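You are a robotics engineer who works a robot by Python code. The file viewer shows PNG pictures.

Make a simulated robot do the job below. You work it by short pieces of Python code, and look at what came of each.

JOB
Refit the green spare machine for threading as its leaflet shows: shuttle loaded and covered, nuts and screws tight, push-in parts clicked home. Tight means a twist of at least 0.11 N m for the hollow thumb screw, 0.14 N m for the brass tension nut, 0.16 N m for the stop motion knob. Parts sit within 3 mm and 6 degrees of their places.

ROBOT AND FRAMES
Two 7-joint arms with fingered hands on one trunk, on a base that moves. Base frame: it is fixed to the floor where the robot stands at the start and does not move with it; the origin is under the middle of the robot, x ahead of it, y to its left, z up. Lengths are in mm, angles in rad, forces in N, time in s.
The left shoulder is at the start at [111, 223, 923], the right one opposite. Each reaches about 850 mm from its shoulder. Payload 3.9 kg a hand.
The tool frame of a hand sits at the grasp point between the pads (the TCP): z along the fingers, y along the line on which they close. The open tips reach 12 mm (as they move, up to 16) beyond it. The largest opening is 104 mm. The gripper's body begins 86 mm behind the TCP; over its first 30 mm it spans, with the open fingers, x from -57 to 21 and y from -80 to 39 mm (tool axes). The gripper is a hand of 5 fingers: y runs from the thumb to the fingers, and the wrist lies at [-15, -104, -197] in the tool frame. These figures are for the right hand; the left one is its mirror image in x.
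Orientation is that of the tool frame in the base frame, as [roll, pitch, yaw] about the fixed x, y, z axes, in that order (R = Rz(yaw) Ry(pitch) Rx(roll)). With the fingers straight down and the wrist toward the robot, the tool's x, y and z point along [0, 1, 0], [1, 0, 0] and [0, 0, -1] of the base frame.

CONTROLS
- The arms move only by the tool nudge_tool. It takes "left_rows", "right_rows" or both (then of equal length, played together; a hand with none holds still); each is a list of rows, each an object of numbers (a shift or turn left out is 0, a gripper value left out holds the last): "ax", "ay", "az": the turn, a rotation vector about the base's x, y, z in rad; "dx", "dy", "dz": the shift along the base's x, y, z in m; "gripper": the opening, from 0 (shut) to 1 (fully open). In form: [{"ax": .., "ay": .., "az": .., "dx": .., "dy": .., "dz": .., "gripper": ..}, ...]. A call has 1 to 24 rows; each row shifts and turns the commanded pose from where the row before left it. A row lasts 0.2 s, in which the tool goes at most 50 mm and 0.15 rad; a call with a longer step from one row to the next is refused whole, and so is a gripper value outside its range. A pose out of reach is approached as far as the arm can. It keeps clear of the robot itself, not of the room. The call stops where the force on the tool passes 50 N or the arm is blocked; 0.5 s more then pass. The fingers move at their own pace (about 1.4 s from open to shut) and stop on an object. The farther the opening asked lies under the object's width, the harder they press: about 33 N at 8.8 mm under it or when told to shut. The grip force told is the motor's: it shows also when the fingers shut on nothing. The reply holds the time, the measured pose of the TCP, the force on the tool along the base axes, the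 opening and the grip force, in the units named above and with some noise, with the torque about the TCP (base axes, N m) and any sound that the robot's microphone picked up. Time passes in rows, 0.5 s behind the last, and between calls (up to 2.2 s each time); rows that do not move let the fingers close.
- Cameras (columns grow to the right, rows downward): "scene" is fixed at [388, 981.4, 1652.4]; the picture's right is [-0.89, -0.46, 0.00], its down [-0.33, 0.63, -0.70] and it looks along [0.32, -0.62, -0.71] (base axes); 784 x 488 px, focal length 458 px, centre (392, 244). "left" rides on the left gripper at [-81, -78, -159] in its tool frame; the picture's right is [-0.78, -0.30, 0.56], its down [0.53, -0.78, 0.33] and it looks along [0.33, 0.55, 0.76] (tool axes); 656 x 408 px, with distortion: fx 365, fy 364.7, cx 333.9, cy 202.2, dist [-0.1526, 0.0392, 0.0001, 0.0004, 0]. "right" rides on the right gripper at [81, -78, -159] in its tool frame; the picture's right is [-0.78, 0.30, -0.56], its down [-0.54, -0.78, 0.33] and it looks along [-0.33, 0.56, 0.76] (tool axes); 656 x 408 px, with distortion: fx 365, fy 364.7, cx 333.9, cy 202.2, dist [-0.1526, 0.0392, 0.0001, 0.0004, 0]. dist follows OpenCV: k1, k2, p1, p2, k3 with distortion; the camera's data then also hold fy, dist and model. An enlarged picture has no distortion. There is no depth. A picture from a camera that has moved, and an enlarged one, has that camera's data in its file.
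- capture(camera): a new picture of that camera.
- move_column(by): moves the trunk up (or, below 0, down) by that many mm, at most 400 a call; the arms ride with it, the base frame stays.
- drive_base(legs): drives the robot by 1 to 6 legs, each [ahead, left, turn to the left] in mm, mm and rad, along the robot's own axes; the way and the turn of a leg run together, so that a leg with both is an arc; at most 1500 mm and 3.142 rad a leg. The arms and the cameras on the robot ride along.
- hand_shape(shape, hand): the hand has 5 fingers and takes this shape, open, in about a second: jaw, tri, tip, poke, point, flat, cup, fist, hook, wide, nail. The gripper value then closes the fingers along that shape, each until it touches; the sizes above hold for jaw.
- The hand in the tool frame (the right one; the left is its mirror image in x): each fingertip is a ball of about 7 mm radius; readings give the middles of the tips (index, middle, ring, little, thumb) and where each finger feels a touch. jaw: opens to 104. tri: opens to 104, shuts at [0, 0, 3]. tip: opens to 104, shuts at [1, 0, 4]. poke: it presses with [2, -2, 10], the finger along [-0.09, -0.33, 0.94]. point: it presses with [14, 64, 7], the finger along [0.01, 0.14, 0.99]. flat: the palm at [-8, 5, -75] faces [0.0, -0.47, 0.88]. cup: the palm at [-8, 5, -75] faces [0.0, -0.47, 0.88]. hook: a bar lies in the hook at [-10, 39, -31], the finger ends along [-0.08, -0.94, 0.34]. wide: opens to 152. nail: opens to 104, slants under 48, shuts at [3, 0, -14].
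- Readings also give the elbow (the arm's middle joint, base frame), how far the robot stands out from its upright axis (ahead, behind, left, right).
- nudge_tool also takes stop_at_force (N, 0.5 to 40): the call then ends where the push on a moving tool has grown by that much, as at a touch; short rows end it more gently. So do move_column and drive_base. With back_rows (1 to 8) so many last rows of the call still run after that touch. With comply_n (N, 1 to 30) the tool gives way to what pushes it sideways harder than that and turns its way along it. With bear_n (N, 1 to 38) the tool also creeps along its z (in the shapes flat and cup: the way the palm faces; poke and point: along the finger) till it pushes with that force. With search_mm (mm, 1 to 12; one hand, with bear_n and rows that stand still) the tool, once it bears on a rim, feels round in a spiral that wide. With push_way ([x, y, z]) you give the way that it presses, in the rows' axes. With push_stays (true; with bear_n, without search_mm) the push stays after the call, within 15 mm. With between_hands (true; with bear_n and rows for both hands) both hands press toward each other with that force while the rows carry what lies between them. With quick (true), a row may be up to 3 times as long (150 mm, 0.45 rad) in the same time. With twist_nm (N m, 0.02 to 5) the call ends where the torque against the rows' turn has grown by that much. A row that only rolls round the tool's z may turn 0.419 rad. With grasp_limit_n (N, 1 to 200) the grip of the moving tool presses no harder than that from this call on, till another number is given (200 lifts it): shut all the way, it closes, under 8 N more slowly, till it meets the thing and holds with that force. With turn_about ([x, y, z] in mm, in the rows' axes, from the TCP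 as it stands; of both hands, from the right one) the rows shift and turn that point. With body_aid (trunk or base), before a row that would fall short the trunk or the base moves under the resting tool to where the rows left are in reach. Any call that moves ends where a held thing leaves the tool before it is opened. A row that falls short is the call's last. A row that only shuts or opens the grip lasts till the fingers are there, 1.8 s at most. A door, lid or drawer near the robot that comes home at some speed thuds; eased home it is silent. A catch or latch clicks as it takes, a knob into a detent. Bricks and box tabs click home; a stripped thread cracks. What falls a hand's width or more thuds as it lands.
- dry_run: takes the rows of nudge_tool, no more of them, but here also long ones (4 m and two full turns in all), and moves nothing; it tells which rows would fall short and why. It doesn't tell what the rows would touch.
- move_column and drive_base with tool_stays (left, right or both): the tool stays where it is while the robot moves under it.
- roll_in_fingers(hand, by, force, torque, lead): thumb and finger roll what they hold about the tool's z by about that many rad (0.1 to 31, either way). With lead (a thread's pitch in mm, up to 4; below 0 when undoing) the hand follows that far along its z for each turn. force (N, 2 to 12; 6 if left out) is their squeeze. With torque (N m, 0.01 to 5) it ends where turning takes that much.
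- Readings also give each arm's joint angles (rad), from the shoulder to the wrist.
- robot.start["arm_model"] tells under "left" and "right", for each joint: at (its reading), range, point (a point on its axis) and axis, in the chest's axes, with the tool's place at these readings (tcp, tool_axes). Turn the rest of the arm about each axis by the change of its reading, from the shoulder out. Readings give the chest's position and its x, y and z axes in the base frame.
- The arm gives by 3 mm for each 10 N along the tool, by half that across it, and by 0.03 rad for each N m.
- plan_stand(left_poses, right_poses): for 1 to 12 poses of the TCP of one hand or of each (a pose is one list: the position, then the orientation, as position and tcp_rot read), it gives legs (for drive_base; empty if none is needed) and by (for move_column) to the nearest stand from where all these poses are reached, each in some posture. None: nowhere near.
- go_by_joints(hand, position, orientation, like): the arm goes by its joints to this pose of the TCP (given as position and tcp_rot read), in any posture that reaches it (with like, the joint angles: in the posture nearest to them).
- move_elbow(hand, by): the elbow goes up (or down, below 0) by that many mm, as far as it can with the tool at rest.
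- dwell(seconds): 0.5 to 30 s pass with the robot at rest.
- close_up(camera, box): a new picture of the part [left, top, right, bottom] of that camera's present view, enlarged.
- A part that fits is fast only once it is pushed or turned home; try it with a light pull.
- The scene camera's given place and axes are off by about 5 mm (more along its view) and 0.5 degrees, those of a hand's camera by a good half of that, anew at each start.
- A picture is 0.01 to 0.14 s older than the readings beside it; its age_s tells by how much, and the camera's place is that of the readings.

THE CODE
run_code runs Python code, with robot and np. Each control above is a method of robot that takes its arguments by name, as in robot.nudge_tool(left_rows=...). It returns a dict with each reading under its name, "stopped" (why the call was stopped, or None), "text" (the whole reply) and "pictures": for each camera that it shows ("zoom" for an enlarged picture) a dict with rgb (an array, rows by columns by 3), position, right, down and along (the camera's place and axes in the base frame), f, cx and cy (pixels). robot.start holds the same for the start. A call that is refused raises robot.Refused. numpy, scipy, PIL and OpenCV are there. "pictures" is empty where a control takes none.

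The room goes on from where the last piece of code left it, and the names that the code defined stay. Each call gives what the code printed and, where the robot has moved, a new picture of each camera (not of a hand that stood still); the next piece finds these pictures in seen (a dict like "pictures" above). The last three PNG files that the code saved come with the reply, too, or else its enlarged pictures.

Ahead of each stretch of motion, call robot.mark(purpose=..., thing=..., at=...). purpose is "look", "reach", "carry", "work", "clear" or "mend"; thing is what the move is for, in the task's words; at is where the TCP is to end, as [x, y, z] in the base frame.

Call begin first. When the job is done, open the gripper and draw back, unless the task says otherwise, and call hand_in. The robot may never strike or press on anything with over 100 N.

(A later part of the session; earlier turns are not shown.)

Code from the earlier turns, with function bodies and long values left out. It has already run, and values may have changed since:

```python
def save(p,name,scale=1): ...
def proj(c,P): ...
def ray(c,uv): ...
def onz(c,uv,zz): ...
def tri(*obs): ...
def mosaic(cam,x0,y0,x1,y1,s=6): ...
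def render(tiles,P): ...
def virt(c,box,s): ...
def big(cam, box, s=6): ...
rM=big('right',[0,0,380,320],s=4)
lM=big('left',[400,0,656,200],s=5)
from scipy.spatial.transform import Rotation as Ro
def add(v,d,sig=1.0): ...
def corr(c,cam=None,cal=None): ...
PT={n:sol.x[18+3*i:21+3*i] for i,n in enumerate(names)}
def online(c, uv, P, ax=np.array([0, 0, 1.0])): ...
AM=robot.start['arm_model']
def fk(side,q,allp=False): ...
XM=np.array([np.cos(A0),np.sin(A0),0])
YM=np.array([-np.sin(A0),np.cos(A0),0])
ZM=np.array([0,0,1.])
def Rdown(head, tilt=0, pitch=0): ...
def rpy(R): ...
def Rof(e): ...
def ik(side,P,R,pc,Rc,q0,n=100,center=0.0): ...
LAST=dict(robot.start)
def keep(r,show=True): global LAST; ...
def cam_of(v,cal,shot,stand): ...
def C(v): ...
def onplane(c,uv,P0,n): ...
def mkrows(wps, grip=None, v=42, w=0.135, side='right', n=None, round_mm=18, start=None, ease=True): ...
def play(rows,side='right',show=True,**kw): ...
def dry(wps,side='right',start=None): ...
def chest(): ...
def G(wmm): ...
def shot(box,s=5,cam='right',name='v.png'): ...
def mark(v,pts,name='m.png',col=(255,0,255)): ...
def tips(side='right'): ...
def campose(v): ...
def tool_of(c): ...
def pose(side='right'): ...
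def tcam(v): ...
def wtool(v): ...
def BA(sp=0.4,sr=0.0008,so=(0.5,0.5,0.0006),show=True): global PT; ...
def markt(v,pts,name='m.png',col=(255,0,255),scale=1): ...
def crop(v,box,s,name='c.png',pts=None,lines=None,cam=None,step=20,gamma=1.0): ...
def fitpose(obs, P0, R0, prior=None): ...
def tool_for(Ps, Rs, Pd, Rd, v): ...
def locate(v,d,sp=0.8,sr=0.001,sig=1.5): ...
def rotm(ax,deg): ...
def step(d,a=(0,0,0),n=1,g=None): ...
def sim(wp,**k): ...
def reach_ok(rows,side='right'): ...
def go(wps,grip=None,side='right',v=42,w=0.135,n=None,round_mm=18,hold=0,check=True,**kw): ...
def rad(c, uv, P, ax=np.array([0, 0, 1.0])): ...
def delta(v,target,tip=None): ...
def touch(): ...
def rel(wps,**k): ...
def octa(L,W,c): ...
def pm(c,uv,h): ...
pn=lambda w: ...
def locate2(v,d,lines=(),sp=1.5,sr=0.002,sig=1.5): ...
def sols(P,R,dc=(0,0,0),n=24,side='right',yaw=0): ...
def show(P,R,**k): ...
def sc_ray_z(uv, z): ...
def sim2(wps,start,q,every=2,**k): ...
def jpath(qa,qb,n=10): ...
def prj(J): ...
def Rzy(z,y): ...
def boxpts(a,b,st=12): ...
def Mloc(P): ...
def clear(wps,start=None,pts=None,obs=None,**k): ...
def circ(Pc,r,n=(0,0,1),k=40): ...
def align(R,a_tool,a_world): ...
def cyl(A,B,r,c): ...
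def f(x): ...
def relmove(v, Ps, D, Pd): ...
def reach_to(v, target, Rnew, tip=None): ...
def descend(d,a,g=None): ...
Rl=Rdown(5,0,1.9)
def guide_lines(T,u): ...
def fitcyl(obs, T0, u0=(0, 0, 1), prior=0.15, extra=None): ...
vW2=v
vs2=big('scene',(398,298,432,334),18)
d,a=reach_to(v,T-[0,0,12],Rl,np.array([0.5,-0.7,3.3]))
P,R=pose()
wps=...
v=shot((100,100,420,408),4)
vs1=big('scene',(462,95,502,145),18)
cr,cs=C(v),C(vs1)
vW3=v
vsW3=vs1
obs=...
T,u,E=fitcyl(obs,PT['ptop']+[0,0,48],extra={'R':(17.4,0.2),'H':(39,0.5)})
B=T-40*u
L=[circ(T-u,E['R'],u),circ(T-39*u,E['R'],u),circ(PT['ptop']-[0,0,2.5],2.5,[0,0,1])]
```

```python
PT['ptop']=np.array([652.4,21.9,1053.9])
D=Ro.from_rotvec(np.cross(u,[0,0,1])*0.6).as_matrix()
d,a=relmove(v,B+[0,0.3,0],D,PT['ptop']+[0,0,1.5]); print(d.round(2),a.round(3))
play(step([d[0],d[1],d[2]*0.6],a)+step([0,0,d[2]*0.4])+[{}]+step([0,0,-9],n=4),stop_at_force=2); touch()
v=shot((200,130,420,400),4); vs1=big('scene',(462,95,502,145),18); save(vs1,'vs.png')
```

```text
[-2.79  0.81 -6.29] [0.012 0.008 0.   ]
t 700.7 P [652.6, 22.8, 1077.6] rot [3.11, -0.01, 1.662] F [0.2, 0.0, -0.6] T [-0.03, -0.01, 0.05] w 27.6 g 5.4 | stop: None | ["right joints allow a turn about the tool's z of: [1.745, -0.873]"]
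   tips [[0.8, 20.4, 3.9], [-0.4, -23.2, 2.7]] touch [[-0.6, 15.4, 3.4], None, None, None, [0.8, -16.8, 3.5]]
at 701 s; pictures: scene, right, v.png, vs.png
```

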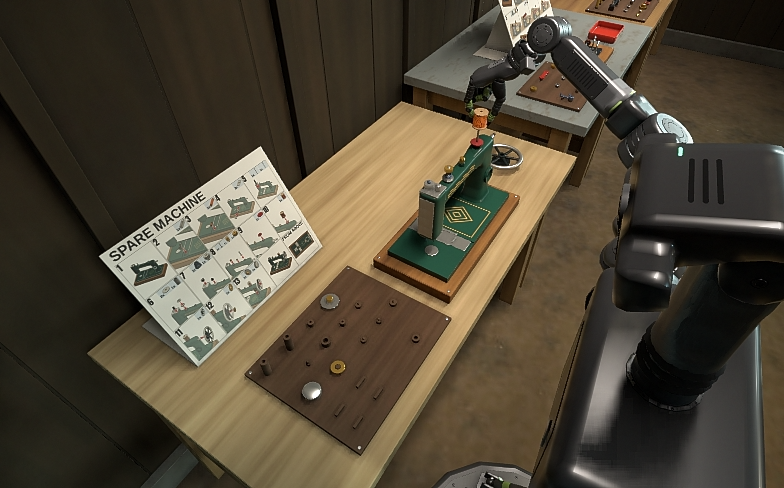

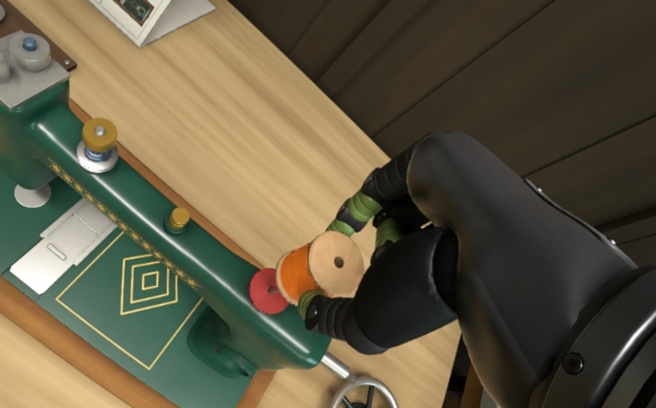

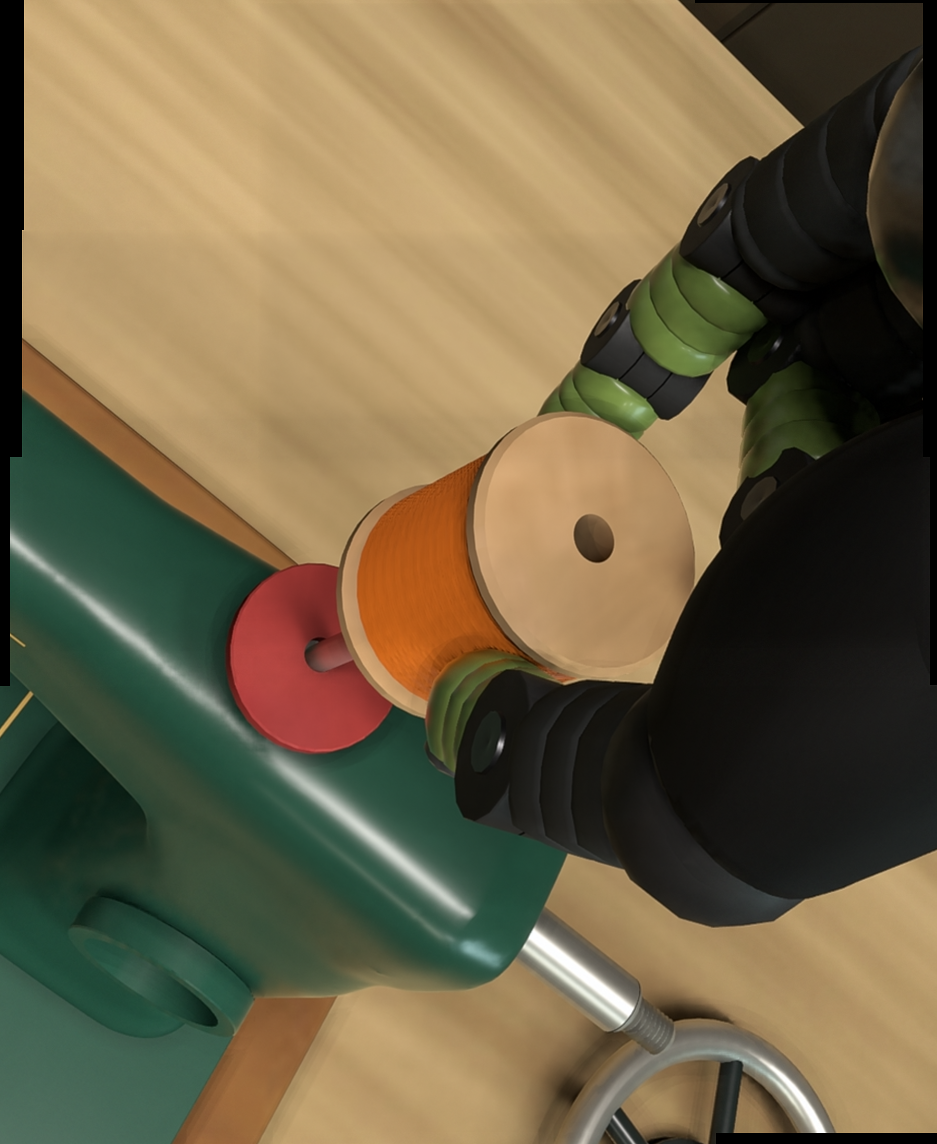

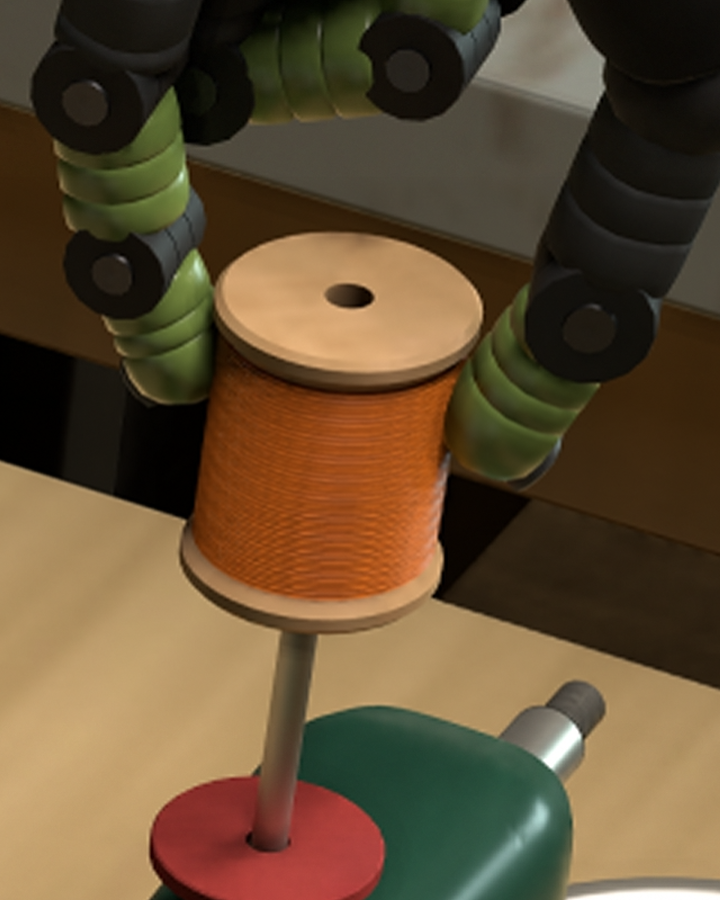

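```python
play(step([0,0,-5])+step([0,0,-35],n=5)+step([0,0,-4.5],n=3),stop_at_force=2.5); touch()
v=shot((200,130,420,400),4); vs1=big('scene',(455,112,495,157),18); save(vs1,'vs.png')
print(tri((C(v),(594,538)),(C(vs1),(432,290))))
```

```text
t 703.2 P [652.4, 21.9, 1035.1] rot [3.108, -0.012, 1.66] F [0.4, -0.2, 1.8] T [0.0, 0.03, -0.01] w 29.2 g 5.1 | stop: None | ["right joints allow a turn about the tool's z of: [1.745, -1.047]"]
   tips [[0.8, 20.4, 3.9], [1.9, -21.6, 3.2]] touch [[-0.4, 15.9, 3.7], None, None, None, [1.2, -16.7, 2.9]]
(array([ 653.3,   22. , 1042.3]), array([1.5, 1.5]))
at 703 s; pictures: scene, right, v.png, vs.png
```

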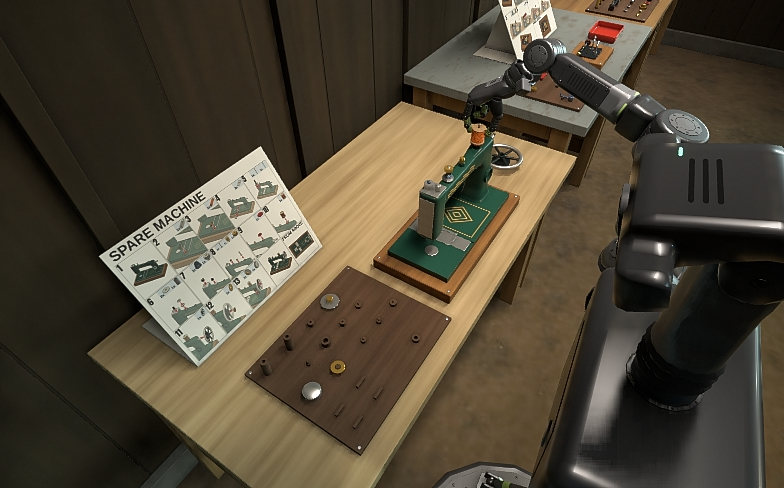

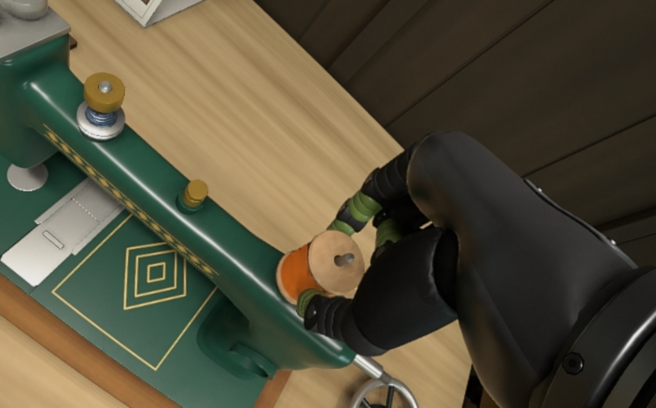

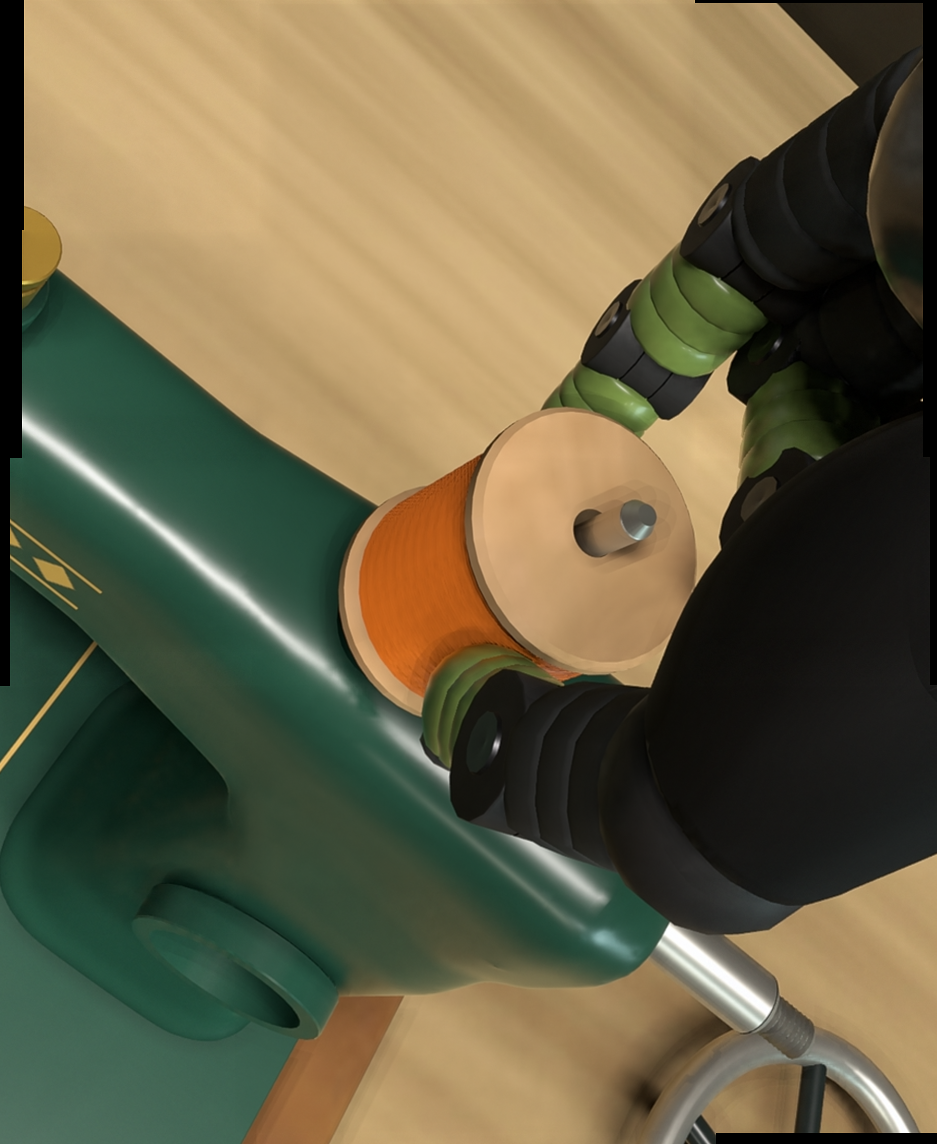

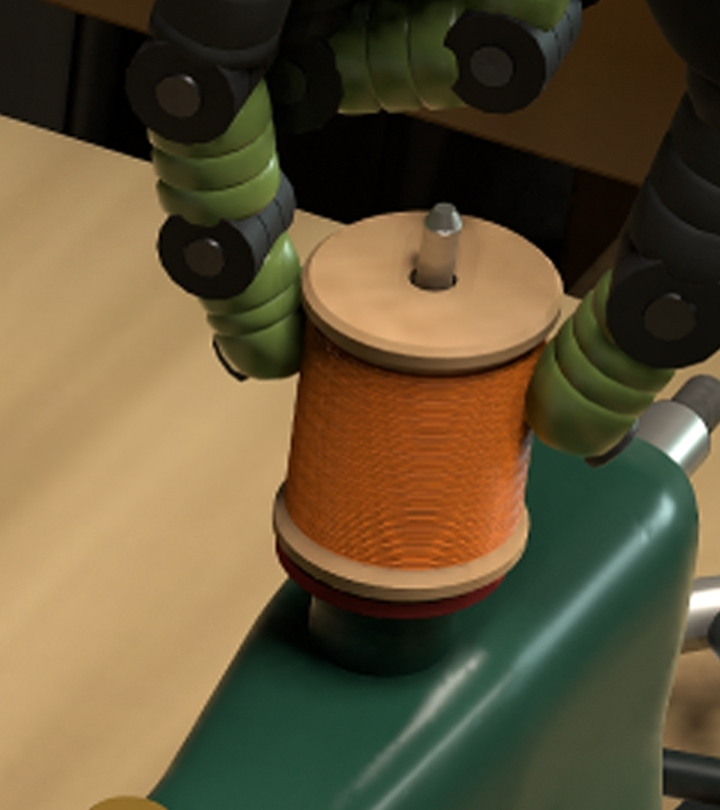

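```python
crop(vW3,(900,1040,1120,1230),5,'c1.png'); crop(vsW3,(470,660,630,810),6,'c2.png',gamma=0.8); crop(vW2,(590,1030,850,1240),4,'c3.png',gamma=0.6)
print(XM,YM,ZM)
```

```text
[ 0.99536268 -0.09619321  0.        ] [0.09619321 0.99536268 0.        ] [0. 0. 1.]
at 703 s; pictures: c1.png, c2.png, c3.png
```

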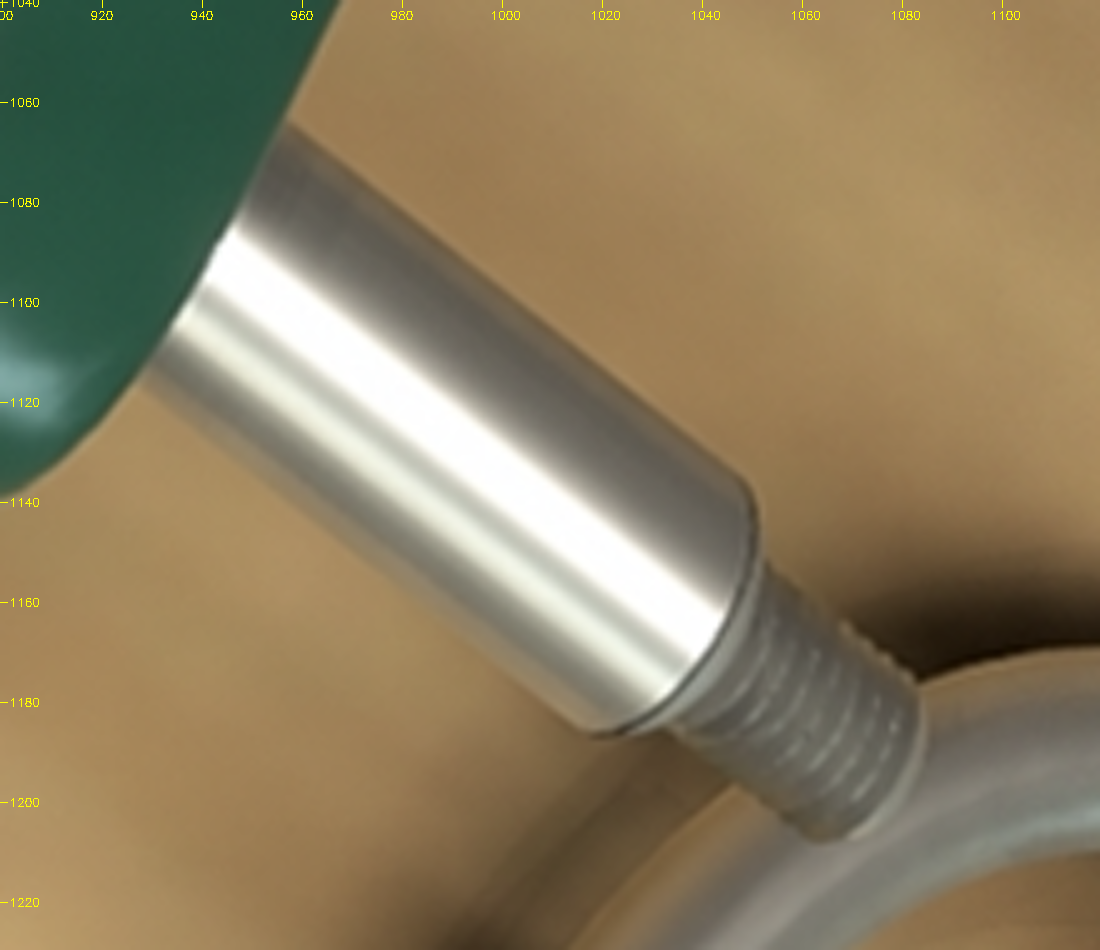

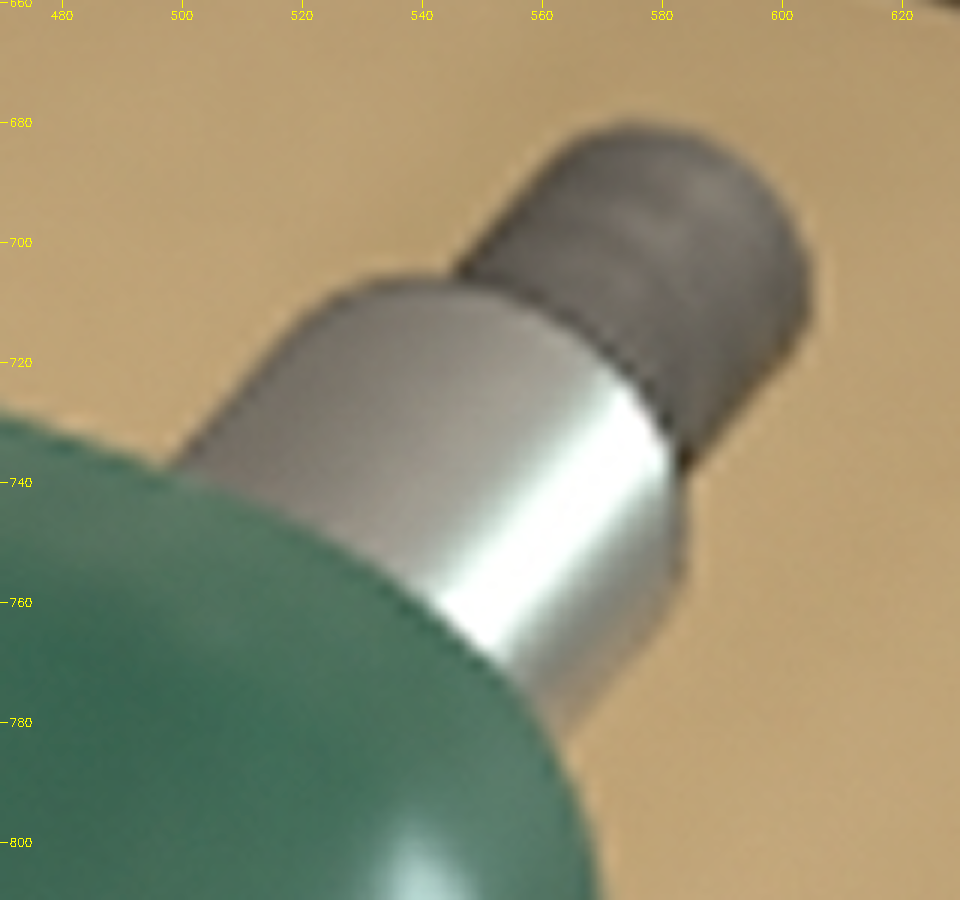

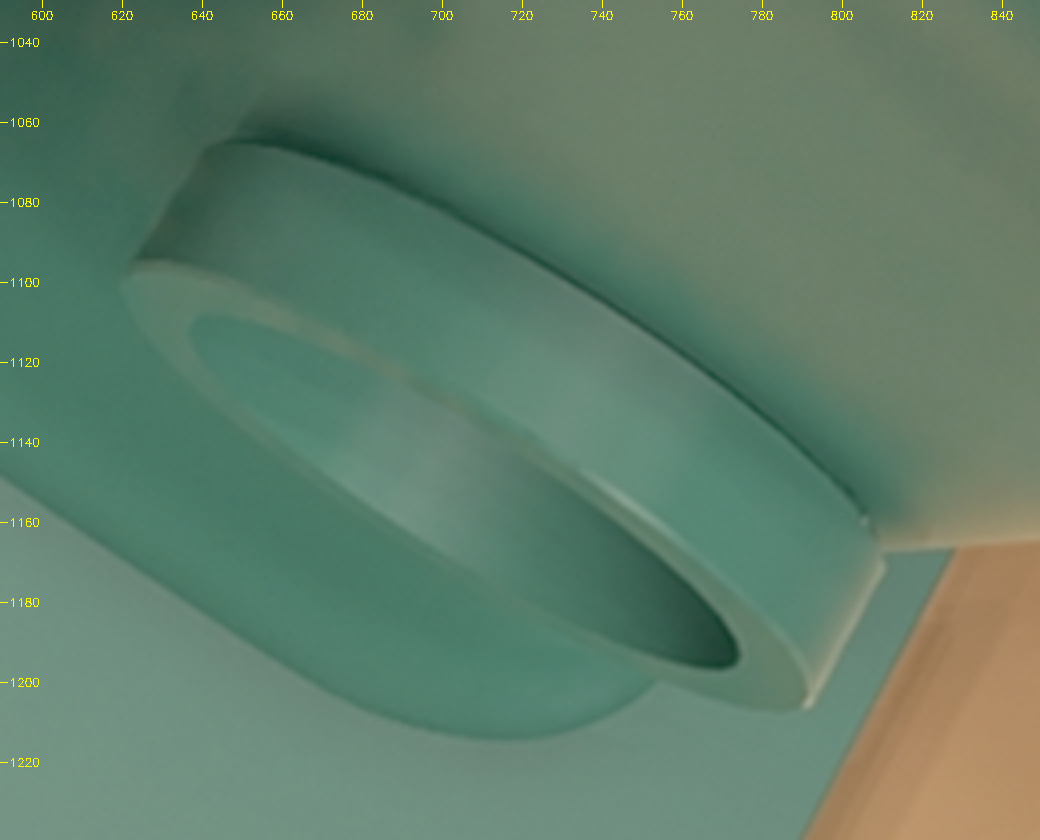

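```python
cr,cs=C(vW3),C(vsW3)
obs=[(cr,'s',0,'r',[(958,1064),(1040,1130),(928,1116),(1010,1182)]),(cs,'s',0,'r',[(500,736),(518,715),(566,781),(582,762)]),
     (cr,'c','L','r',[(1046,1161),(1033,1178),(1051,1145)]),(cs,'c','L','r',[(540,705.5),(565,716),(582,738)]),
     (cr,'s',0,'rt',[(1055,1153),(1080,1173),(1036,1187),(1058,1205)]),(cs,'s',0,'rt',[(548,702),(562,686),(586,737),(603,718)]),
     (cr,'c',0.3,'rt-0.3',[(1084.5,1187),(1078,1200)]),(cs,'c',0.3,'rt-0.3',[(578,680),(595,687),(605,705)])]
Tsh,ush,Esh=fitcyl(obs,np.array([642,-100,960.]),-YM,prior=0.001,extra={'r':(6,1),'rt':(4,1),'L':(11,3)})
print(Mloc(Tsh) if callable(Mloc) else '', Mloc(PT['b2']))
vsR=big('scene',(475,135,530,190),16); save(vsR,'vs.png')
for k in ['sM','rM','lM']:
    x=globals()[k]; print(k,x['rgb'].shape,x['position'].round())
save(rM,'rM.png'); save(lM,'lM.png')
```

```text
T [641.61 -99.92 958.36] u [-0.096 -0.995  0.   ] {'r': 5.95, 'rt': 3.91, 'L': 13.26} res [-0.04 -0.22  0.    0.38 -0.07  0.03 -0.03 -0.12  0.04 -0.13  0.15  0.17 -0.16 -0.03  0.02 -0.02  0.01  0.15  0.03  0.07 -0.11 -0.09  0.09  0.02  0.05 -0.13
 -0.07]
[  68.42966412 -281.28168439  149.40698651] [  67.36544909 -159.09292222  189.15      ]
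sM (1110, 1020, 3) [ 388.  981. 1652.]
rM (1487, 1754, 3) [ 358.   65. 1345.]
lM (1164, 1536, 3) [ 279.  314. 1344.]
at 703 s; pictures: vs.png, rM.png, lM.png
```

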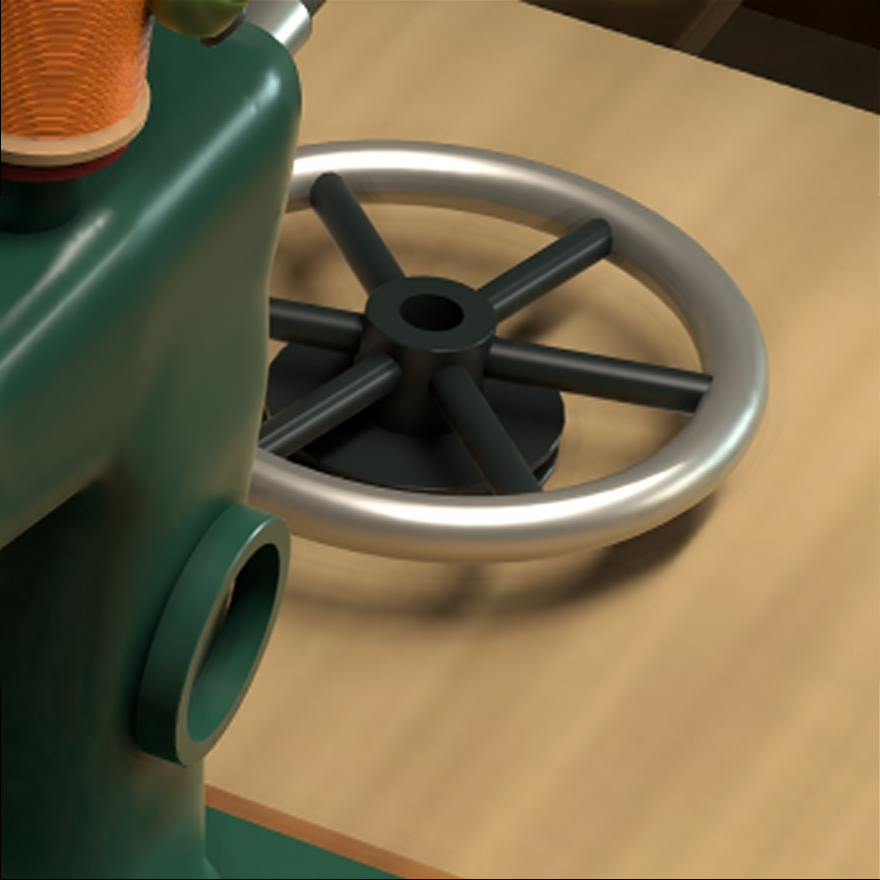

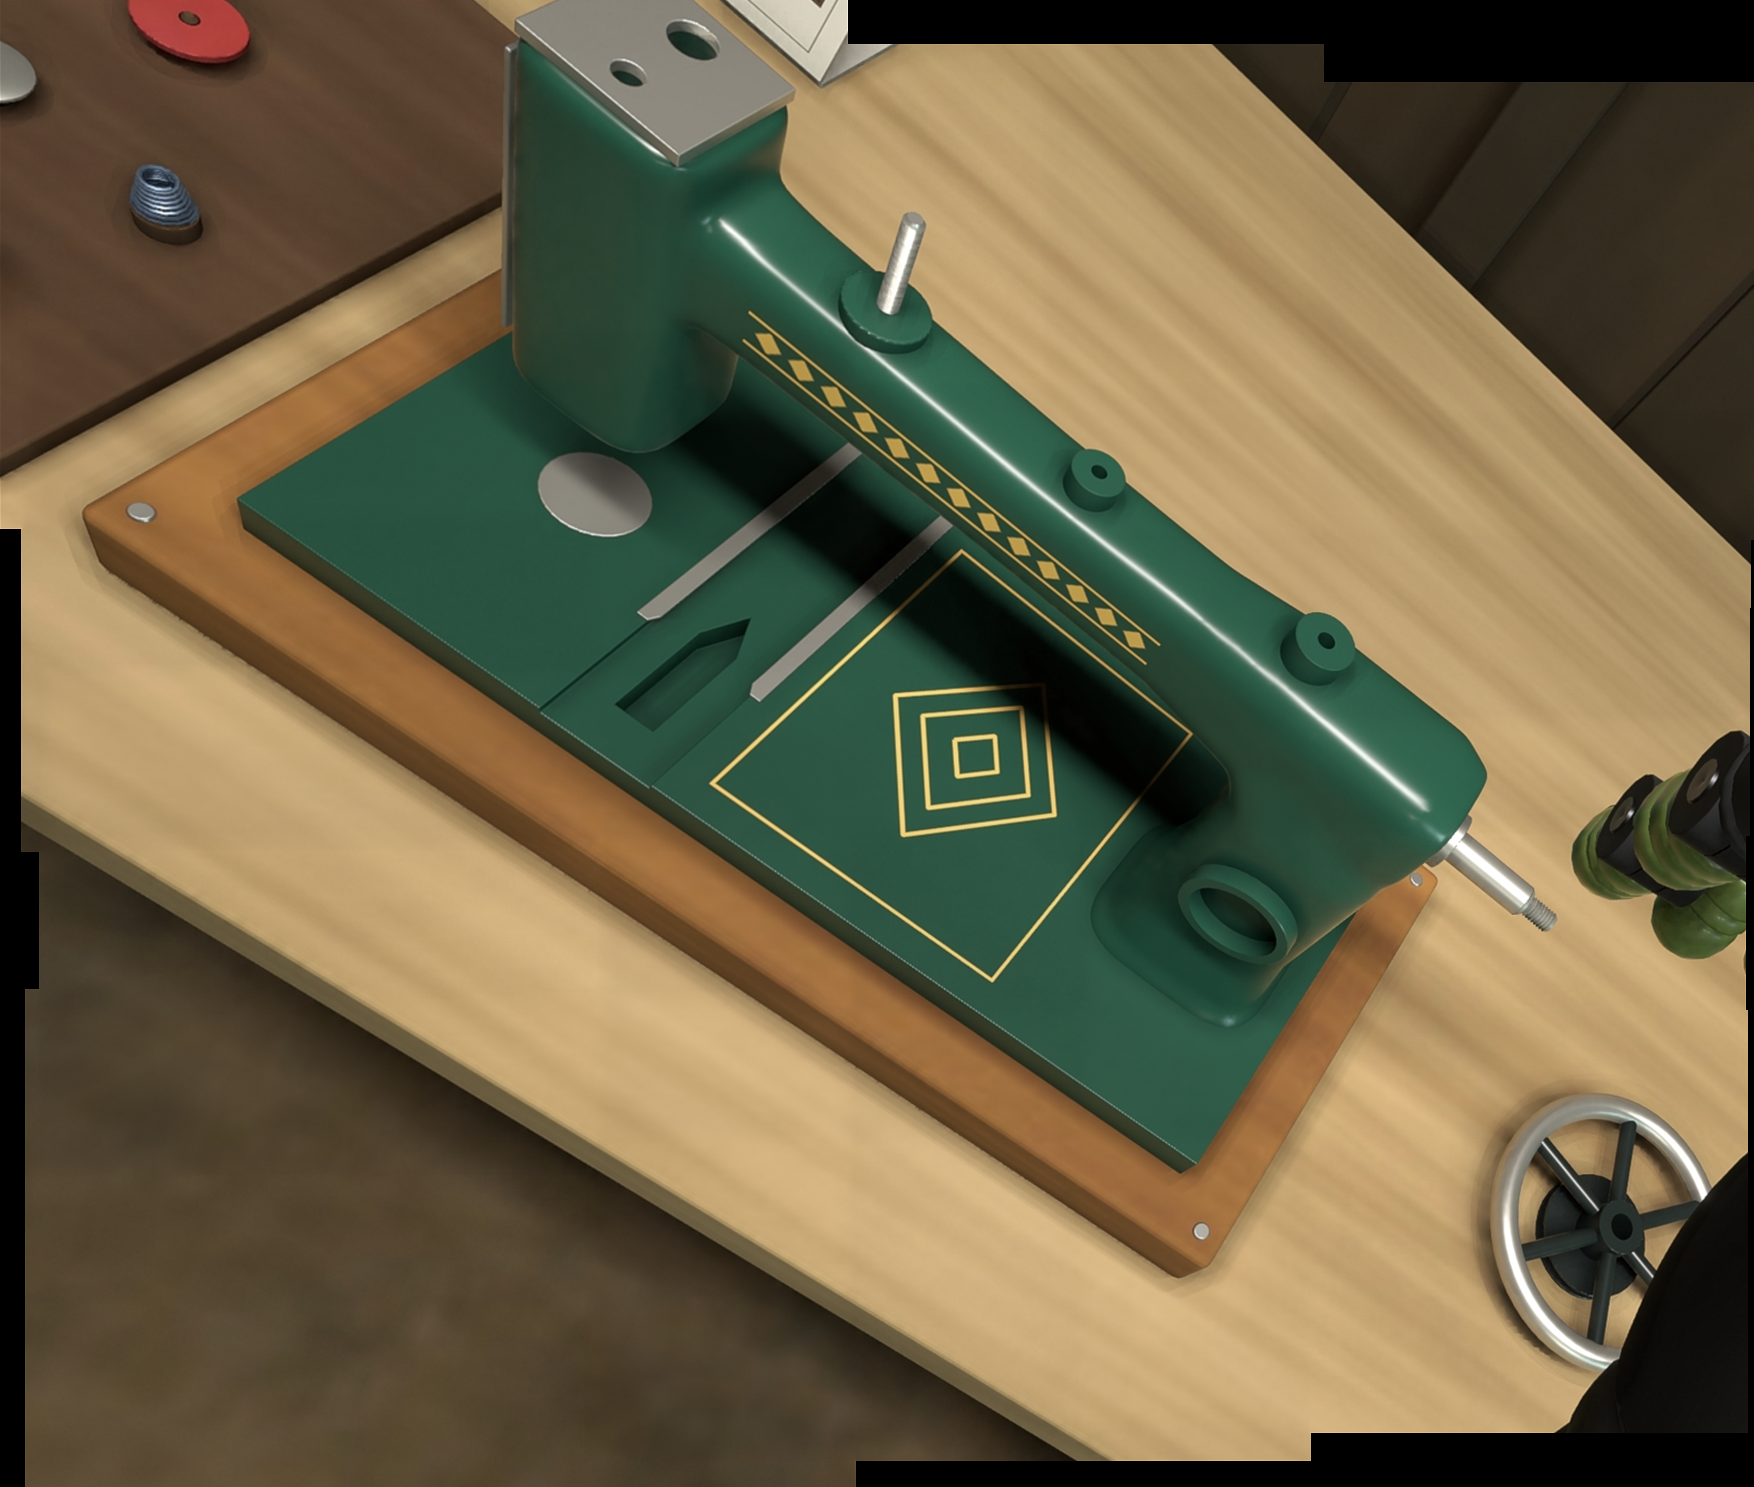

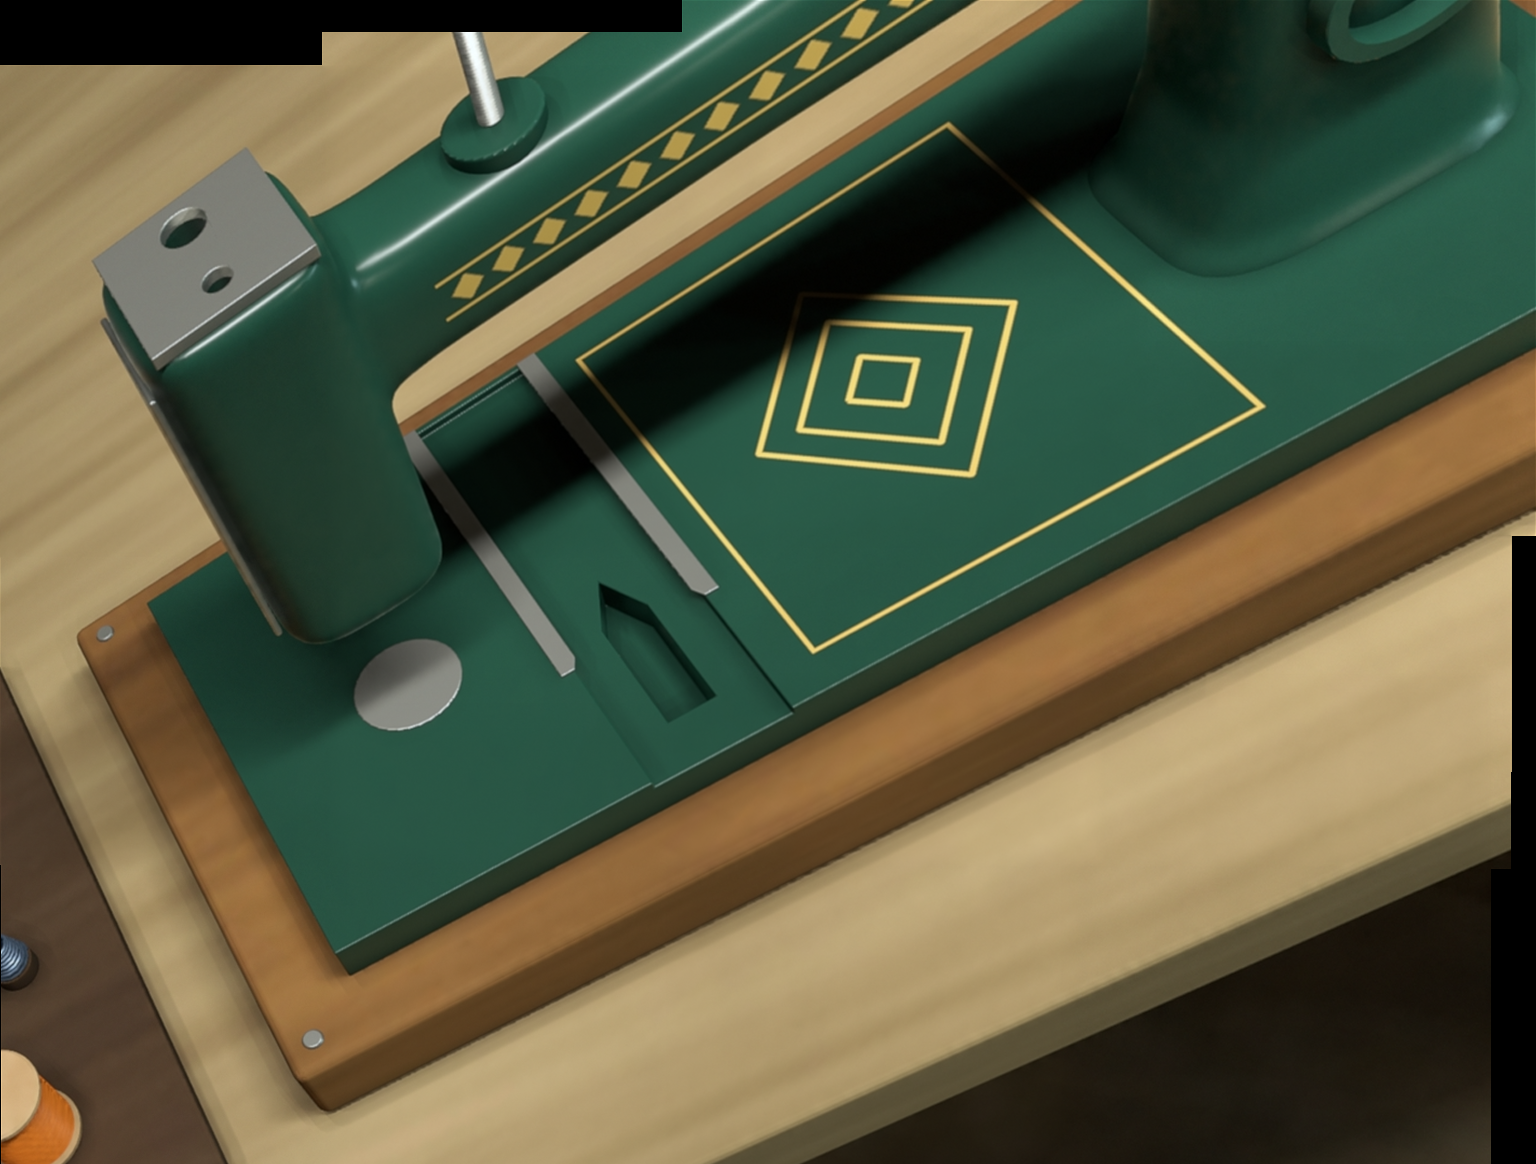

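```python
crop(vsR,(110,480,320,790),3,'c1.png',gamma=0.7); crop(rM,(1160,790,1580,1000),3,'c2.png',gamma=0.7); crop(rM,(1470,1070,1750,1390),3,'c3.png',gamma=0.7)
```

```text
at 703 s; pictures: c1.png, c2.png, c3.png
```

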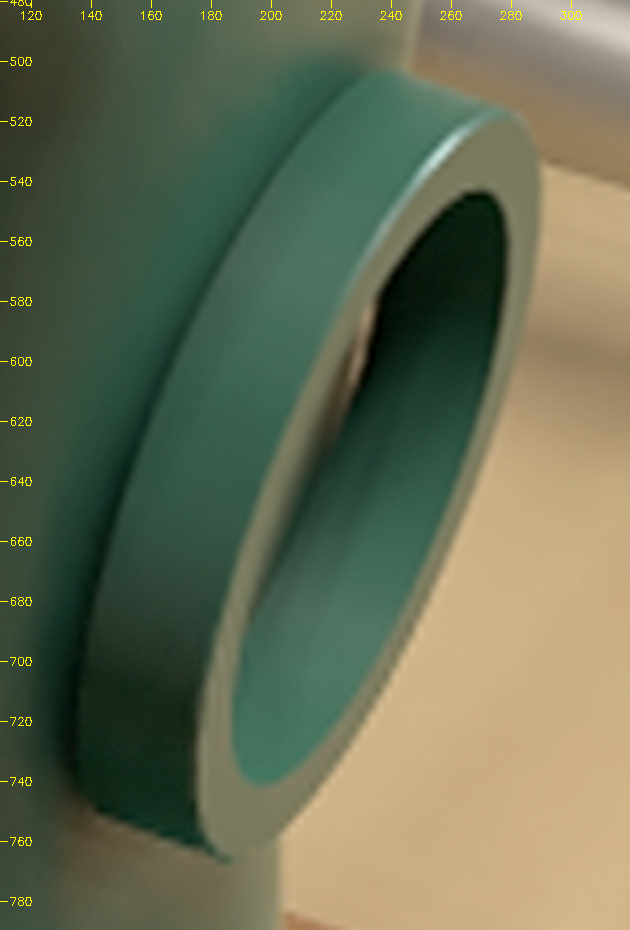

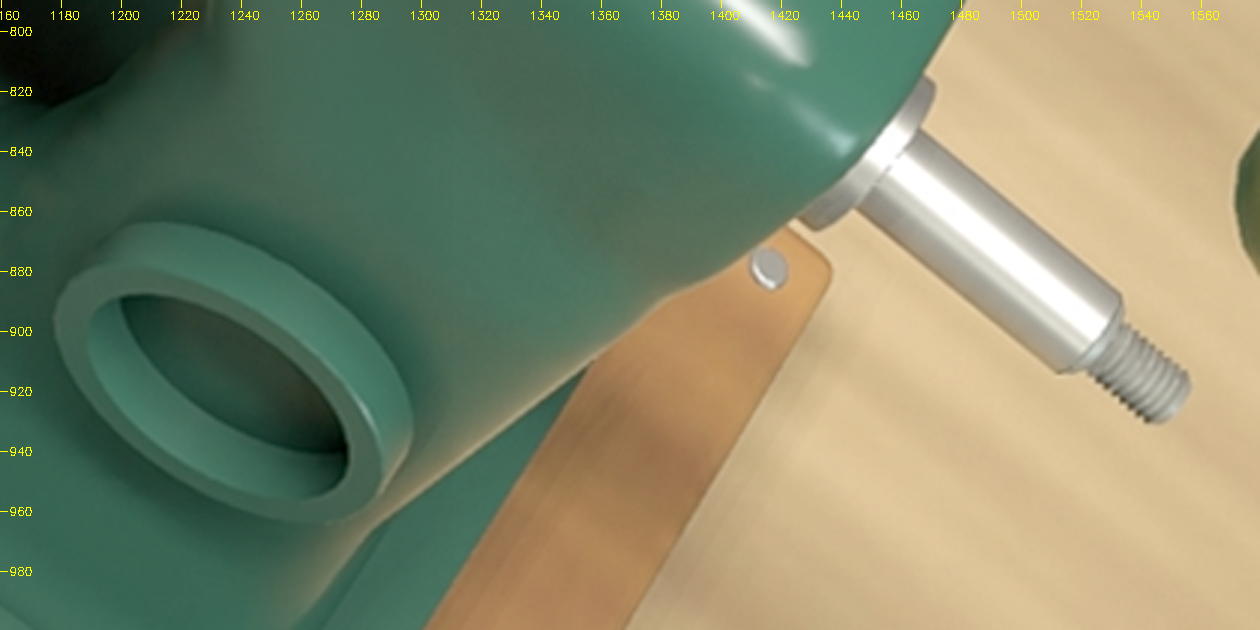

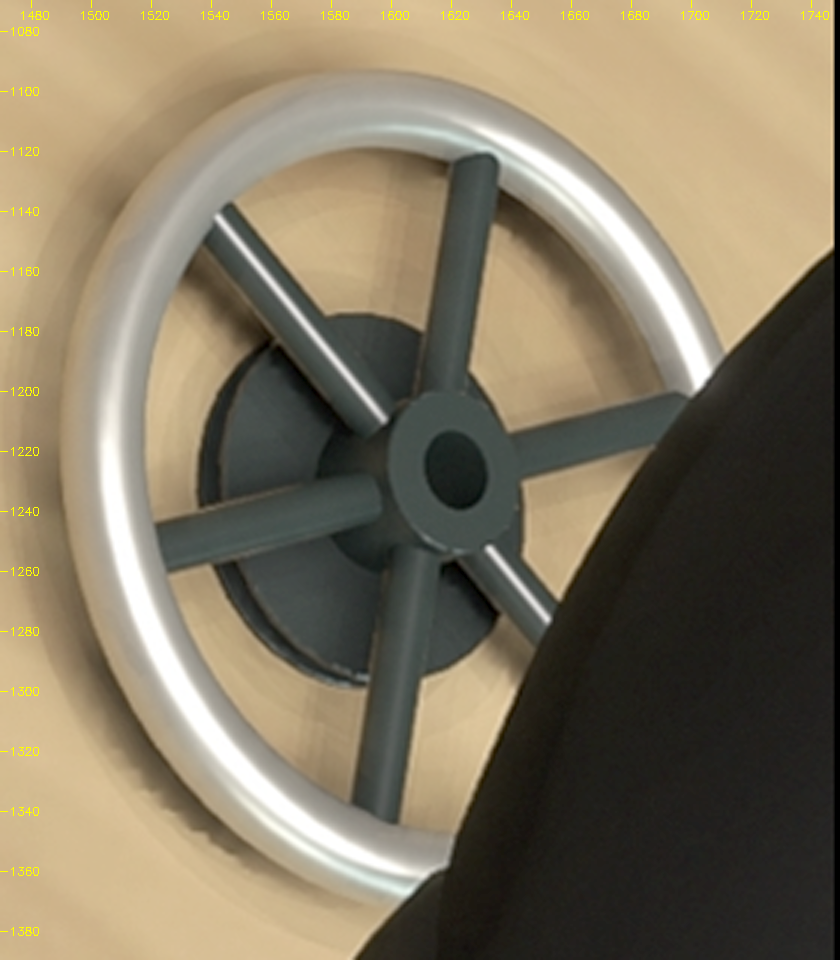

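```python
cM,cR,c2=C(rM),C(vsR),C(vW2)
obs=[(cR,'c',0,'ri',[(269,542.5),(279,570),(262,645),(196,741),(186.5,715),(212,628),(243,566),(225,712)]),(cM,'c',0,'ri',[(1188,900),(1207,887),(1250,904),(1275,942),(1255,956),(1210,936)]),(c2,'c',0,'ri',[(637,1113),(645,1107.5),(774,1190),(765,1196.5),(710,1138),(700,1168)]),
     (cR,'c',0.3,'ro',[(290,545),(175,730),(255,680)]),(cM,'c',0.3,'ro',[(1177,897),(1262,964),(1205,944)])]
Trg,urg,Erg=fitcyl(obs,np.array([612,-20,890.]),-XM,prior=0.001,extra={'ri':(17,2),'ro':(22,2)}); print('ring',Mloc(Trg).round(1))
print('shaft collar',Mloc(online(cM,(1455,846),Tsh,YM)).round(1) if 0 else '', proj(cM,Tsh).round(1),[ (h,proj(cM,Tsh+h*YM).round(1).tolist()) for h in (12,13,44,46,48,50)])
H=tri((cM,(1621.5,1226)),(cR,(432,312))); print('hub',H)
for z in (781,783,785):
    print(z,[round(float(np.linalg.norm((onz(c,uv,z)-H[0])[:2])),1) for c,uv in [(cM,(1490,1225)),(cM,(1518,1225)),(cM,(1595,1093)),(cM,(1595,1119)),(cR,(769,380)),(cR,(707,380)),(cR,(480,562)),(cR,(480,492)),(cR,(420,141)),(cR,(420,198))]])
print('hub r',[round(float(np.linalg.norm((onz(c,uv,H[0][2])-H[0])[:2])),1) for c,uv in [(cR,(365,312)),(cR,(497,315)),(cR,(399,312)),(cR,(465,313))]])
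print('spokes',[round(float(np.degrees(np.arctan2(*(onz(c,uv,783)-H[0])[1::-1]))),1) for c,uv in [(cM,(1540,1145)),(cM,(1627,1128)),(cM,(1693,1209)),(cM,(1595,1338)),(cM,(1524,1252)),(cR,(705,394)),(cR,(603,239)),(cR,(329,192))]])
print('pulley',[round(float(np.linalg.norm((onz(c,uv,z)-H[0])[:2])),1) for z in (762,768) for c,uv in [(cM,(1536,1230)),(cM,(1543,1230)),(cR,(565,412)),(cM,(1590,1174))]])
```

```text
T [614.36 -13.47 888.03] u [-0.995  0.096  0.001] {'ri': 17.36, 'ro': 22.38} res [ 0.22 -0.16  0.08 -0.12  0.17 -0.2   0.11 -0.53  0.22  0.17  0.03 -0.35  0.01  0.01 -0.32  0.07  0.36  0.   -0.17  0.02 -0.28 -0.4   0.29 -0.22 -0.29  1.21]
ring [  33.  -197.9   79.1]
shaft collar  [1553.8  927.7] [(12, [1528.1, 906.5]), (13, [1526.0, 904.8]), (44, [1457.8, 848.7]), (46, [1453.3, 845.0]), (48, [1448.8, 841.3]), (50, [1444.3, 837.6])]
hub (array([ 644.6, -261.1,  789.8]), array([0., 0.]))
781 [68.0, 52.8, 67.4, 54.2, 67.4, 55.3, 70.0, 47.7, 73.6, 52.8]
783 [69.2, 54.1, 66.8, 53.7, 67.0, 55.1, 72.7, 50.4, 70.5, 49.8]
785 [70.5, 55.4, 66.3, 53.3, 66.8, 55.0, 75.4, 53.0, 67.5, 46.8]
hub r [13.3, 12.8, 6.6, 6.5]
spokes [71.5, 10.6, -51.1, -171.2, 129.5, -172.2, -112.7, -50.0]
pulley [30.4, 26.4, 32.5, 31.5, 34.3, 30.3, 29.9, 29.7]
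at 703 s; pictures: none, as the robot has not moved
```

```python
PT['sh']=Tsh.copy(); PT['ring']=Trg.copy(); PT['hub']=H[0]
print(AM['right']['range']); print(chest()[0], LAST.get('robot x'), [k for k in LAST.keys()])
Rs=Rzy(YM,XM)
poses={'wheel':(PT['hub']+[0,0,-20],Rdown(-5)),'sh_far':(Tsh-60*YM,Rs),'sh_near':(Tsh+35*YM,Rs),'wash':(PT['wash'],Rdown(35)),'knob':(np.array([730,680,792.]),Rdown(45)),'cover':(PT['cover'],Rdown(30)),
       'ringA':(Trg-15*XM,Rzy(XM,-YM)),'ringB':(Trg-15*XM,Rzy(XM,ZM))}
for dy in (-220,-280,-340,-400):
  for dz in (0,-100):
    out=[]
    for k,(P,R) in poses.items():
        o=sols(P,R,dc=(0,dy,dz),n=10); o=[m for key,(m,q,el) in o.items() if key[0]<0 and key[1]<0]
        out.append('%s %.2f'%(k,max(o)) if o else k+' -')
    print(664+dy,dz,' | '.join(out))
```

```text
[[-1.15192, 2.96706], [-0.40143, 2.56563], [-2.56563, 2.56563], [0.03491, 2.51327], [-2.86234, 2.86234], [-2.00713, 2.00713], [-3.00197, 3.00197]]
[ 227.5  661.8 1150.6] None ['stopped', 'text', 'clock', 'left_position', 'left_tcp_rot', 'left_wrist_force', 'left_ft_torque', 'left_grip_width', 'left_gripper_force', 'left_shape', 'left_fingertips', 'left_joint angles', 'left_elbow', 'right_position', 'right_tcp_rot', 'right_wrist_force', 'right_ft_torque', 'right_grip_width', 'right_gripper_force', 'right_shape', 'right_fingertips', 'right_joint angles', 'right_elbow', 'trunk travel left (down, up)', 'robot x, y, heading', 'stands out', 'chest position', 'chest axes', 'pictures', 'arm_model', "right joints allow a turn about the tool's z of", 'left_mean force', 'right_mean force', 'right_touch', 'stopped in row 8 (right hand)', 'right hand out of reach, approached as far as the arm can', 'stopped in row 12 (right hand)', 'stopped in row 5 (right hand)', 'stopped in row 7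 (right hand)', 'stopped in row 3 (right hand)', 'stopped in row 6 (right hand)', 'stopped in row 4 (right hand)', 'stopped in row 9 (right hand)', 'stopped in row 13 (right hand)', 'fingers rolled', 'strokes', 'heard']
444 0 wheel 0.86 | sh_far - | sh_near 0.10 | wash 0.36 | knob 0.14 | cover 0.60 | ringA - | ringB -
444 -100 wheel - | sh_far 0.16 | sh_near 0.05 | wash 0.37 | knob 0.17 | cover 0.63 | ringA 0.06 | ringB -
384 0 wheel - | sh_far - | sh_near 0.15 | wash 0.17 | knob - | cover 0.43 | ringA 0.15 | ringB 0.41
384 -100 wheel - | sh_far - | sh_near - | wash 0.20 | knob - | cover 0.49 | ringA - | ringB -
324 0 wheel - | sh_far - | sh_near - | wash - | knob - | cover 0.25 | ringA - | ringB -
324 -100 wheel 0.88 | sh_far 0.54 | sh_near 0.60 | wash - | knob - | cover 0.30 | ringA - | ringB 0.29
264 0 wheel 0.82 | sh_far 0.32 | sh_near 0.28 | wash - | knob - | cover - | ringA - | ringB 0.49
264 -100 wheel 0.69 | sh_far 0.59 | sh_near - | wash - | knob - | cover 0.07 | ringA 0.02 | ringB 0.24
at 703 s; pictures: none, as the robot has not moved
```

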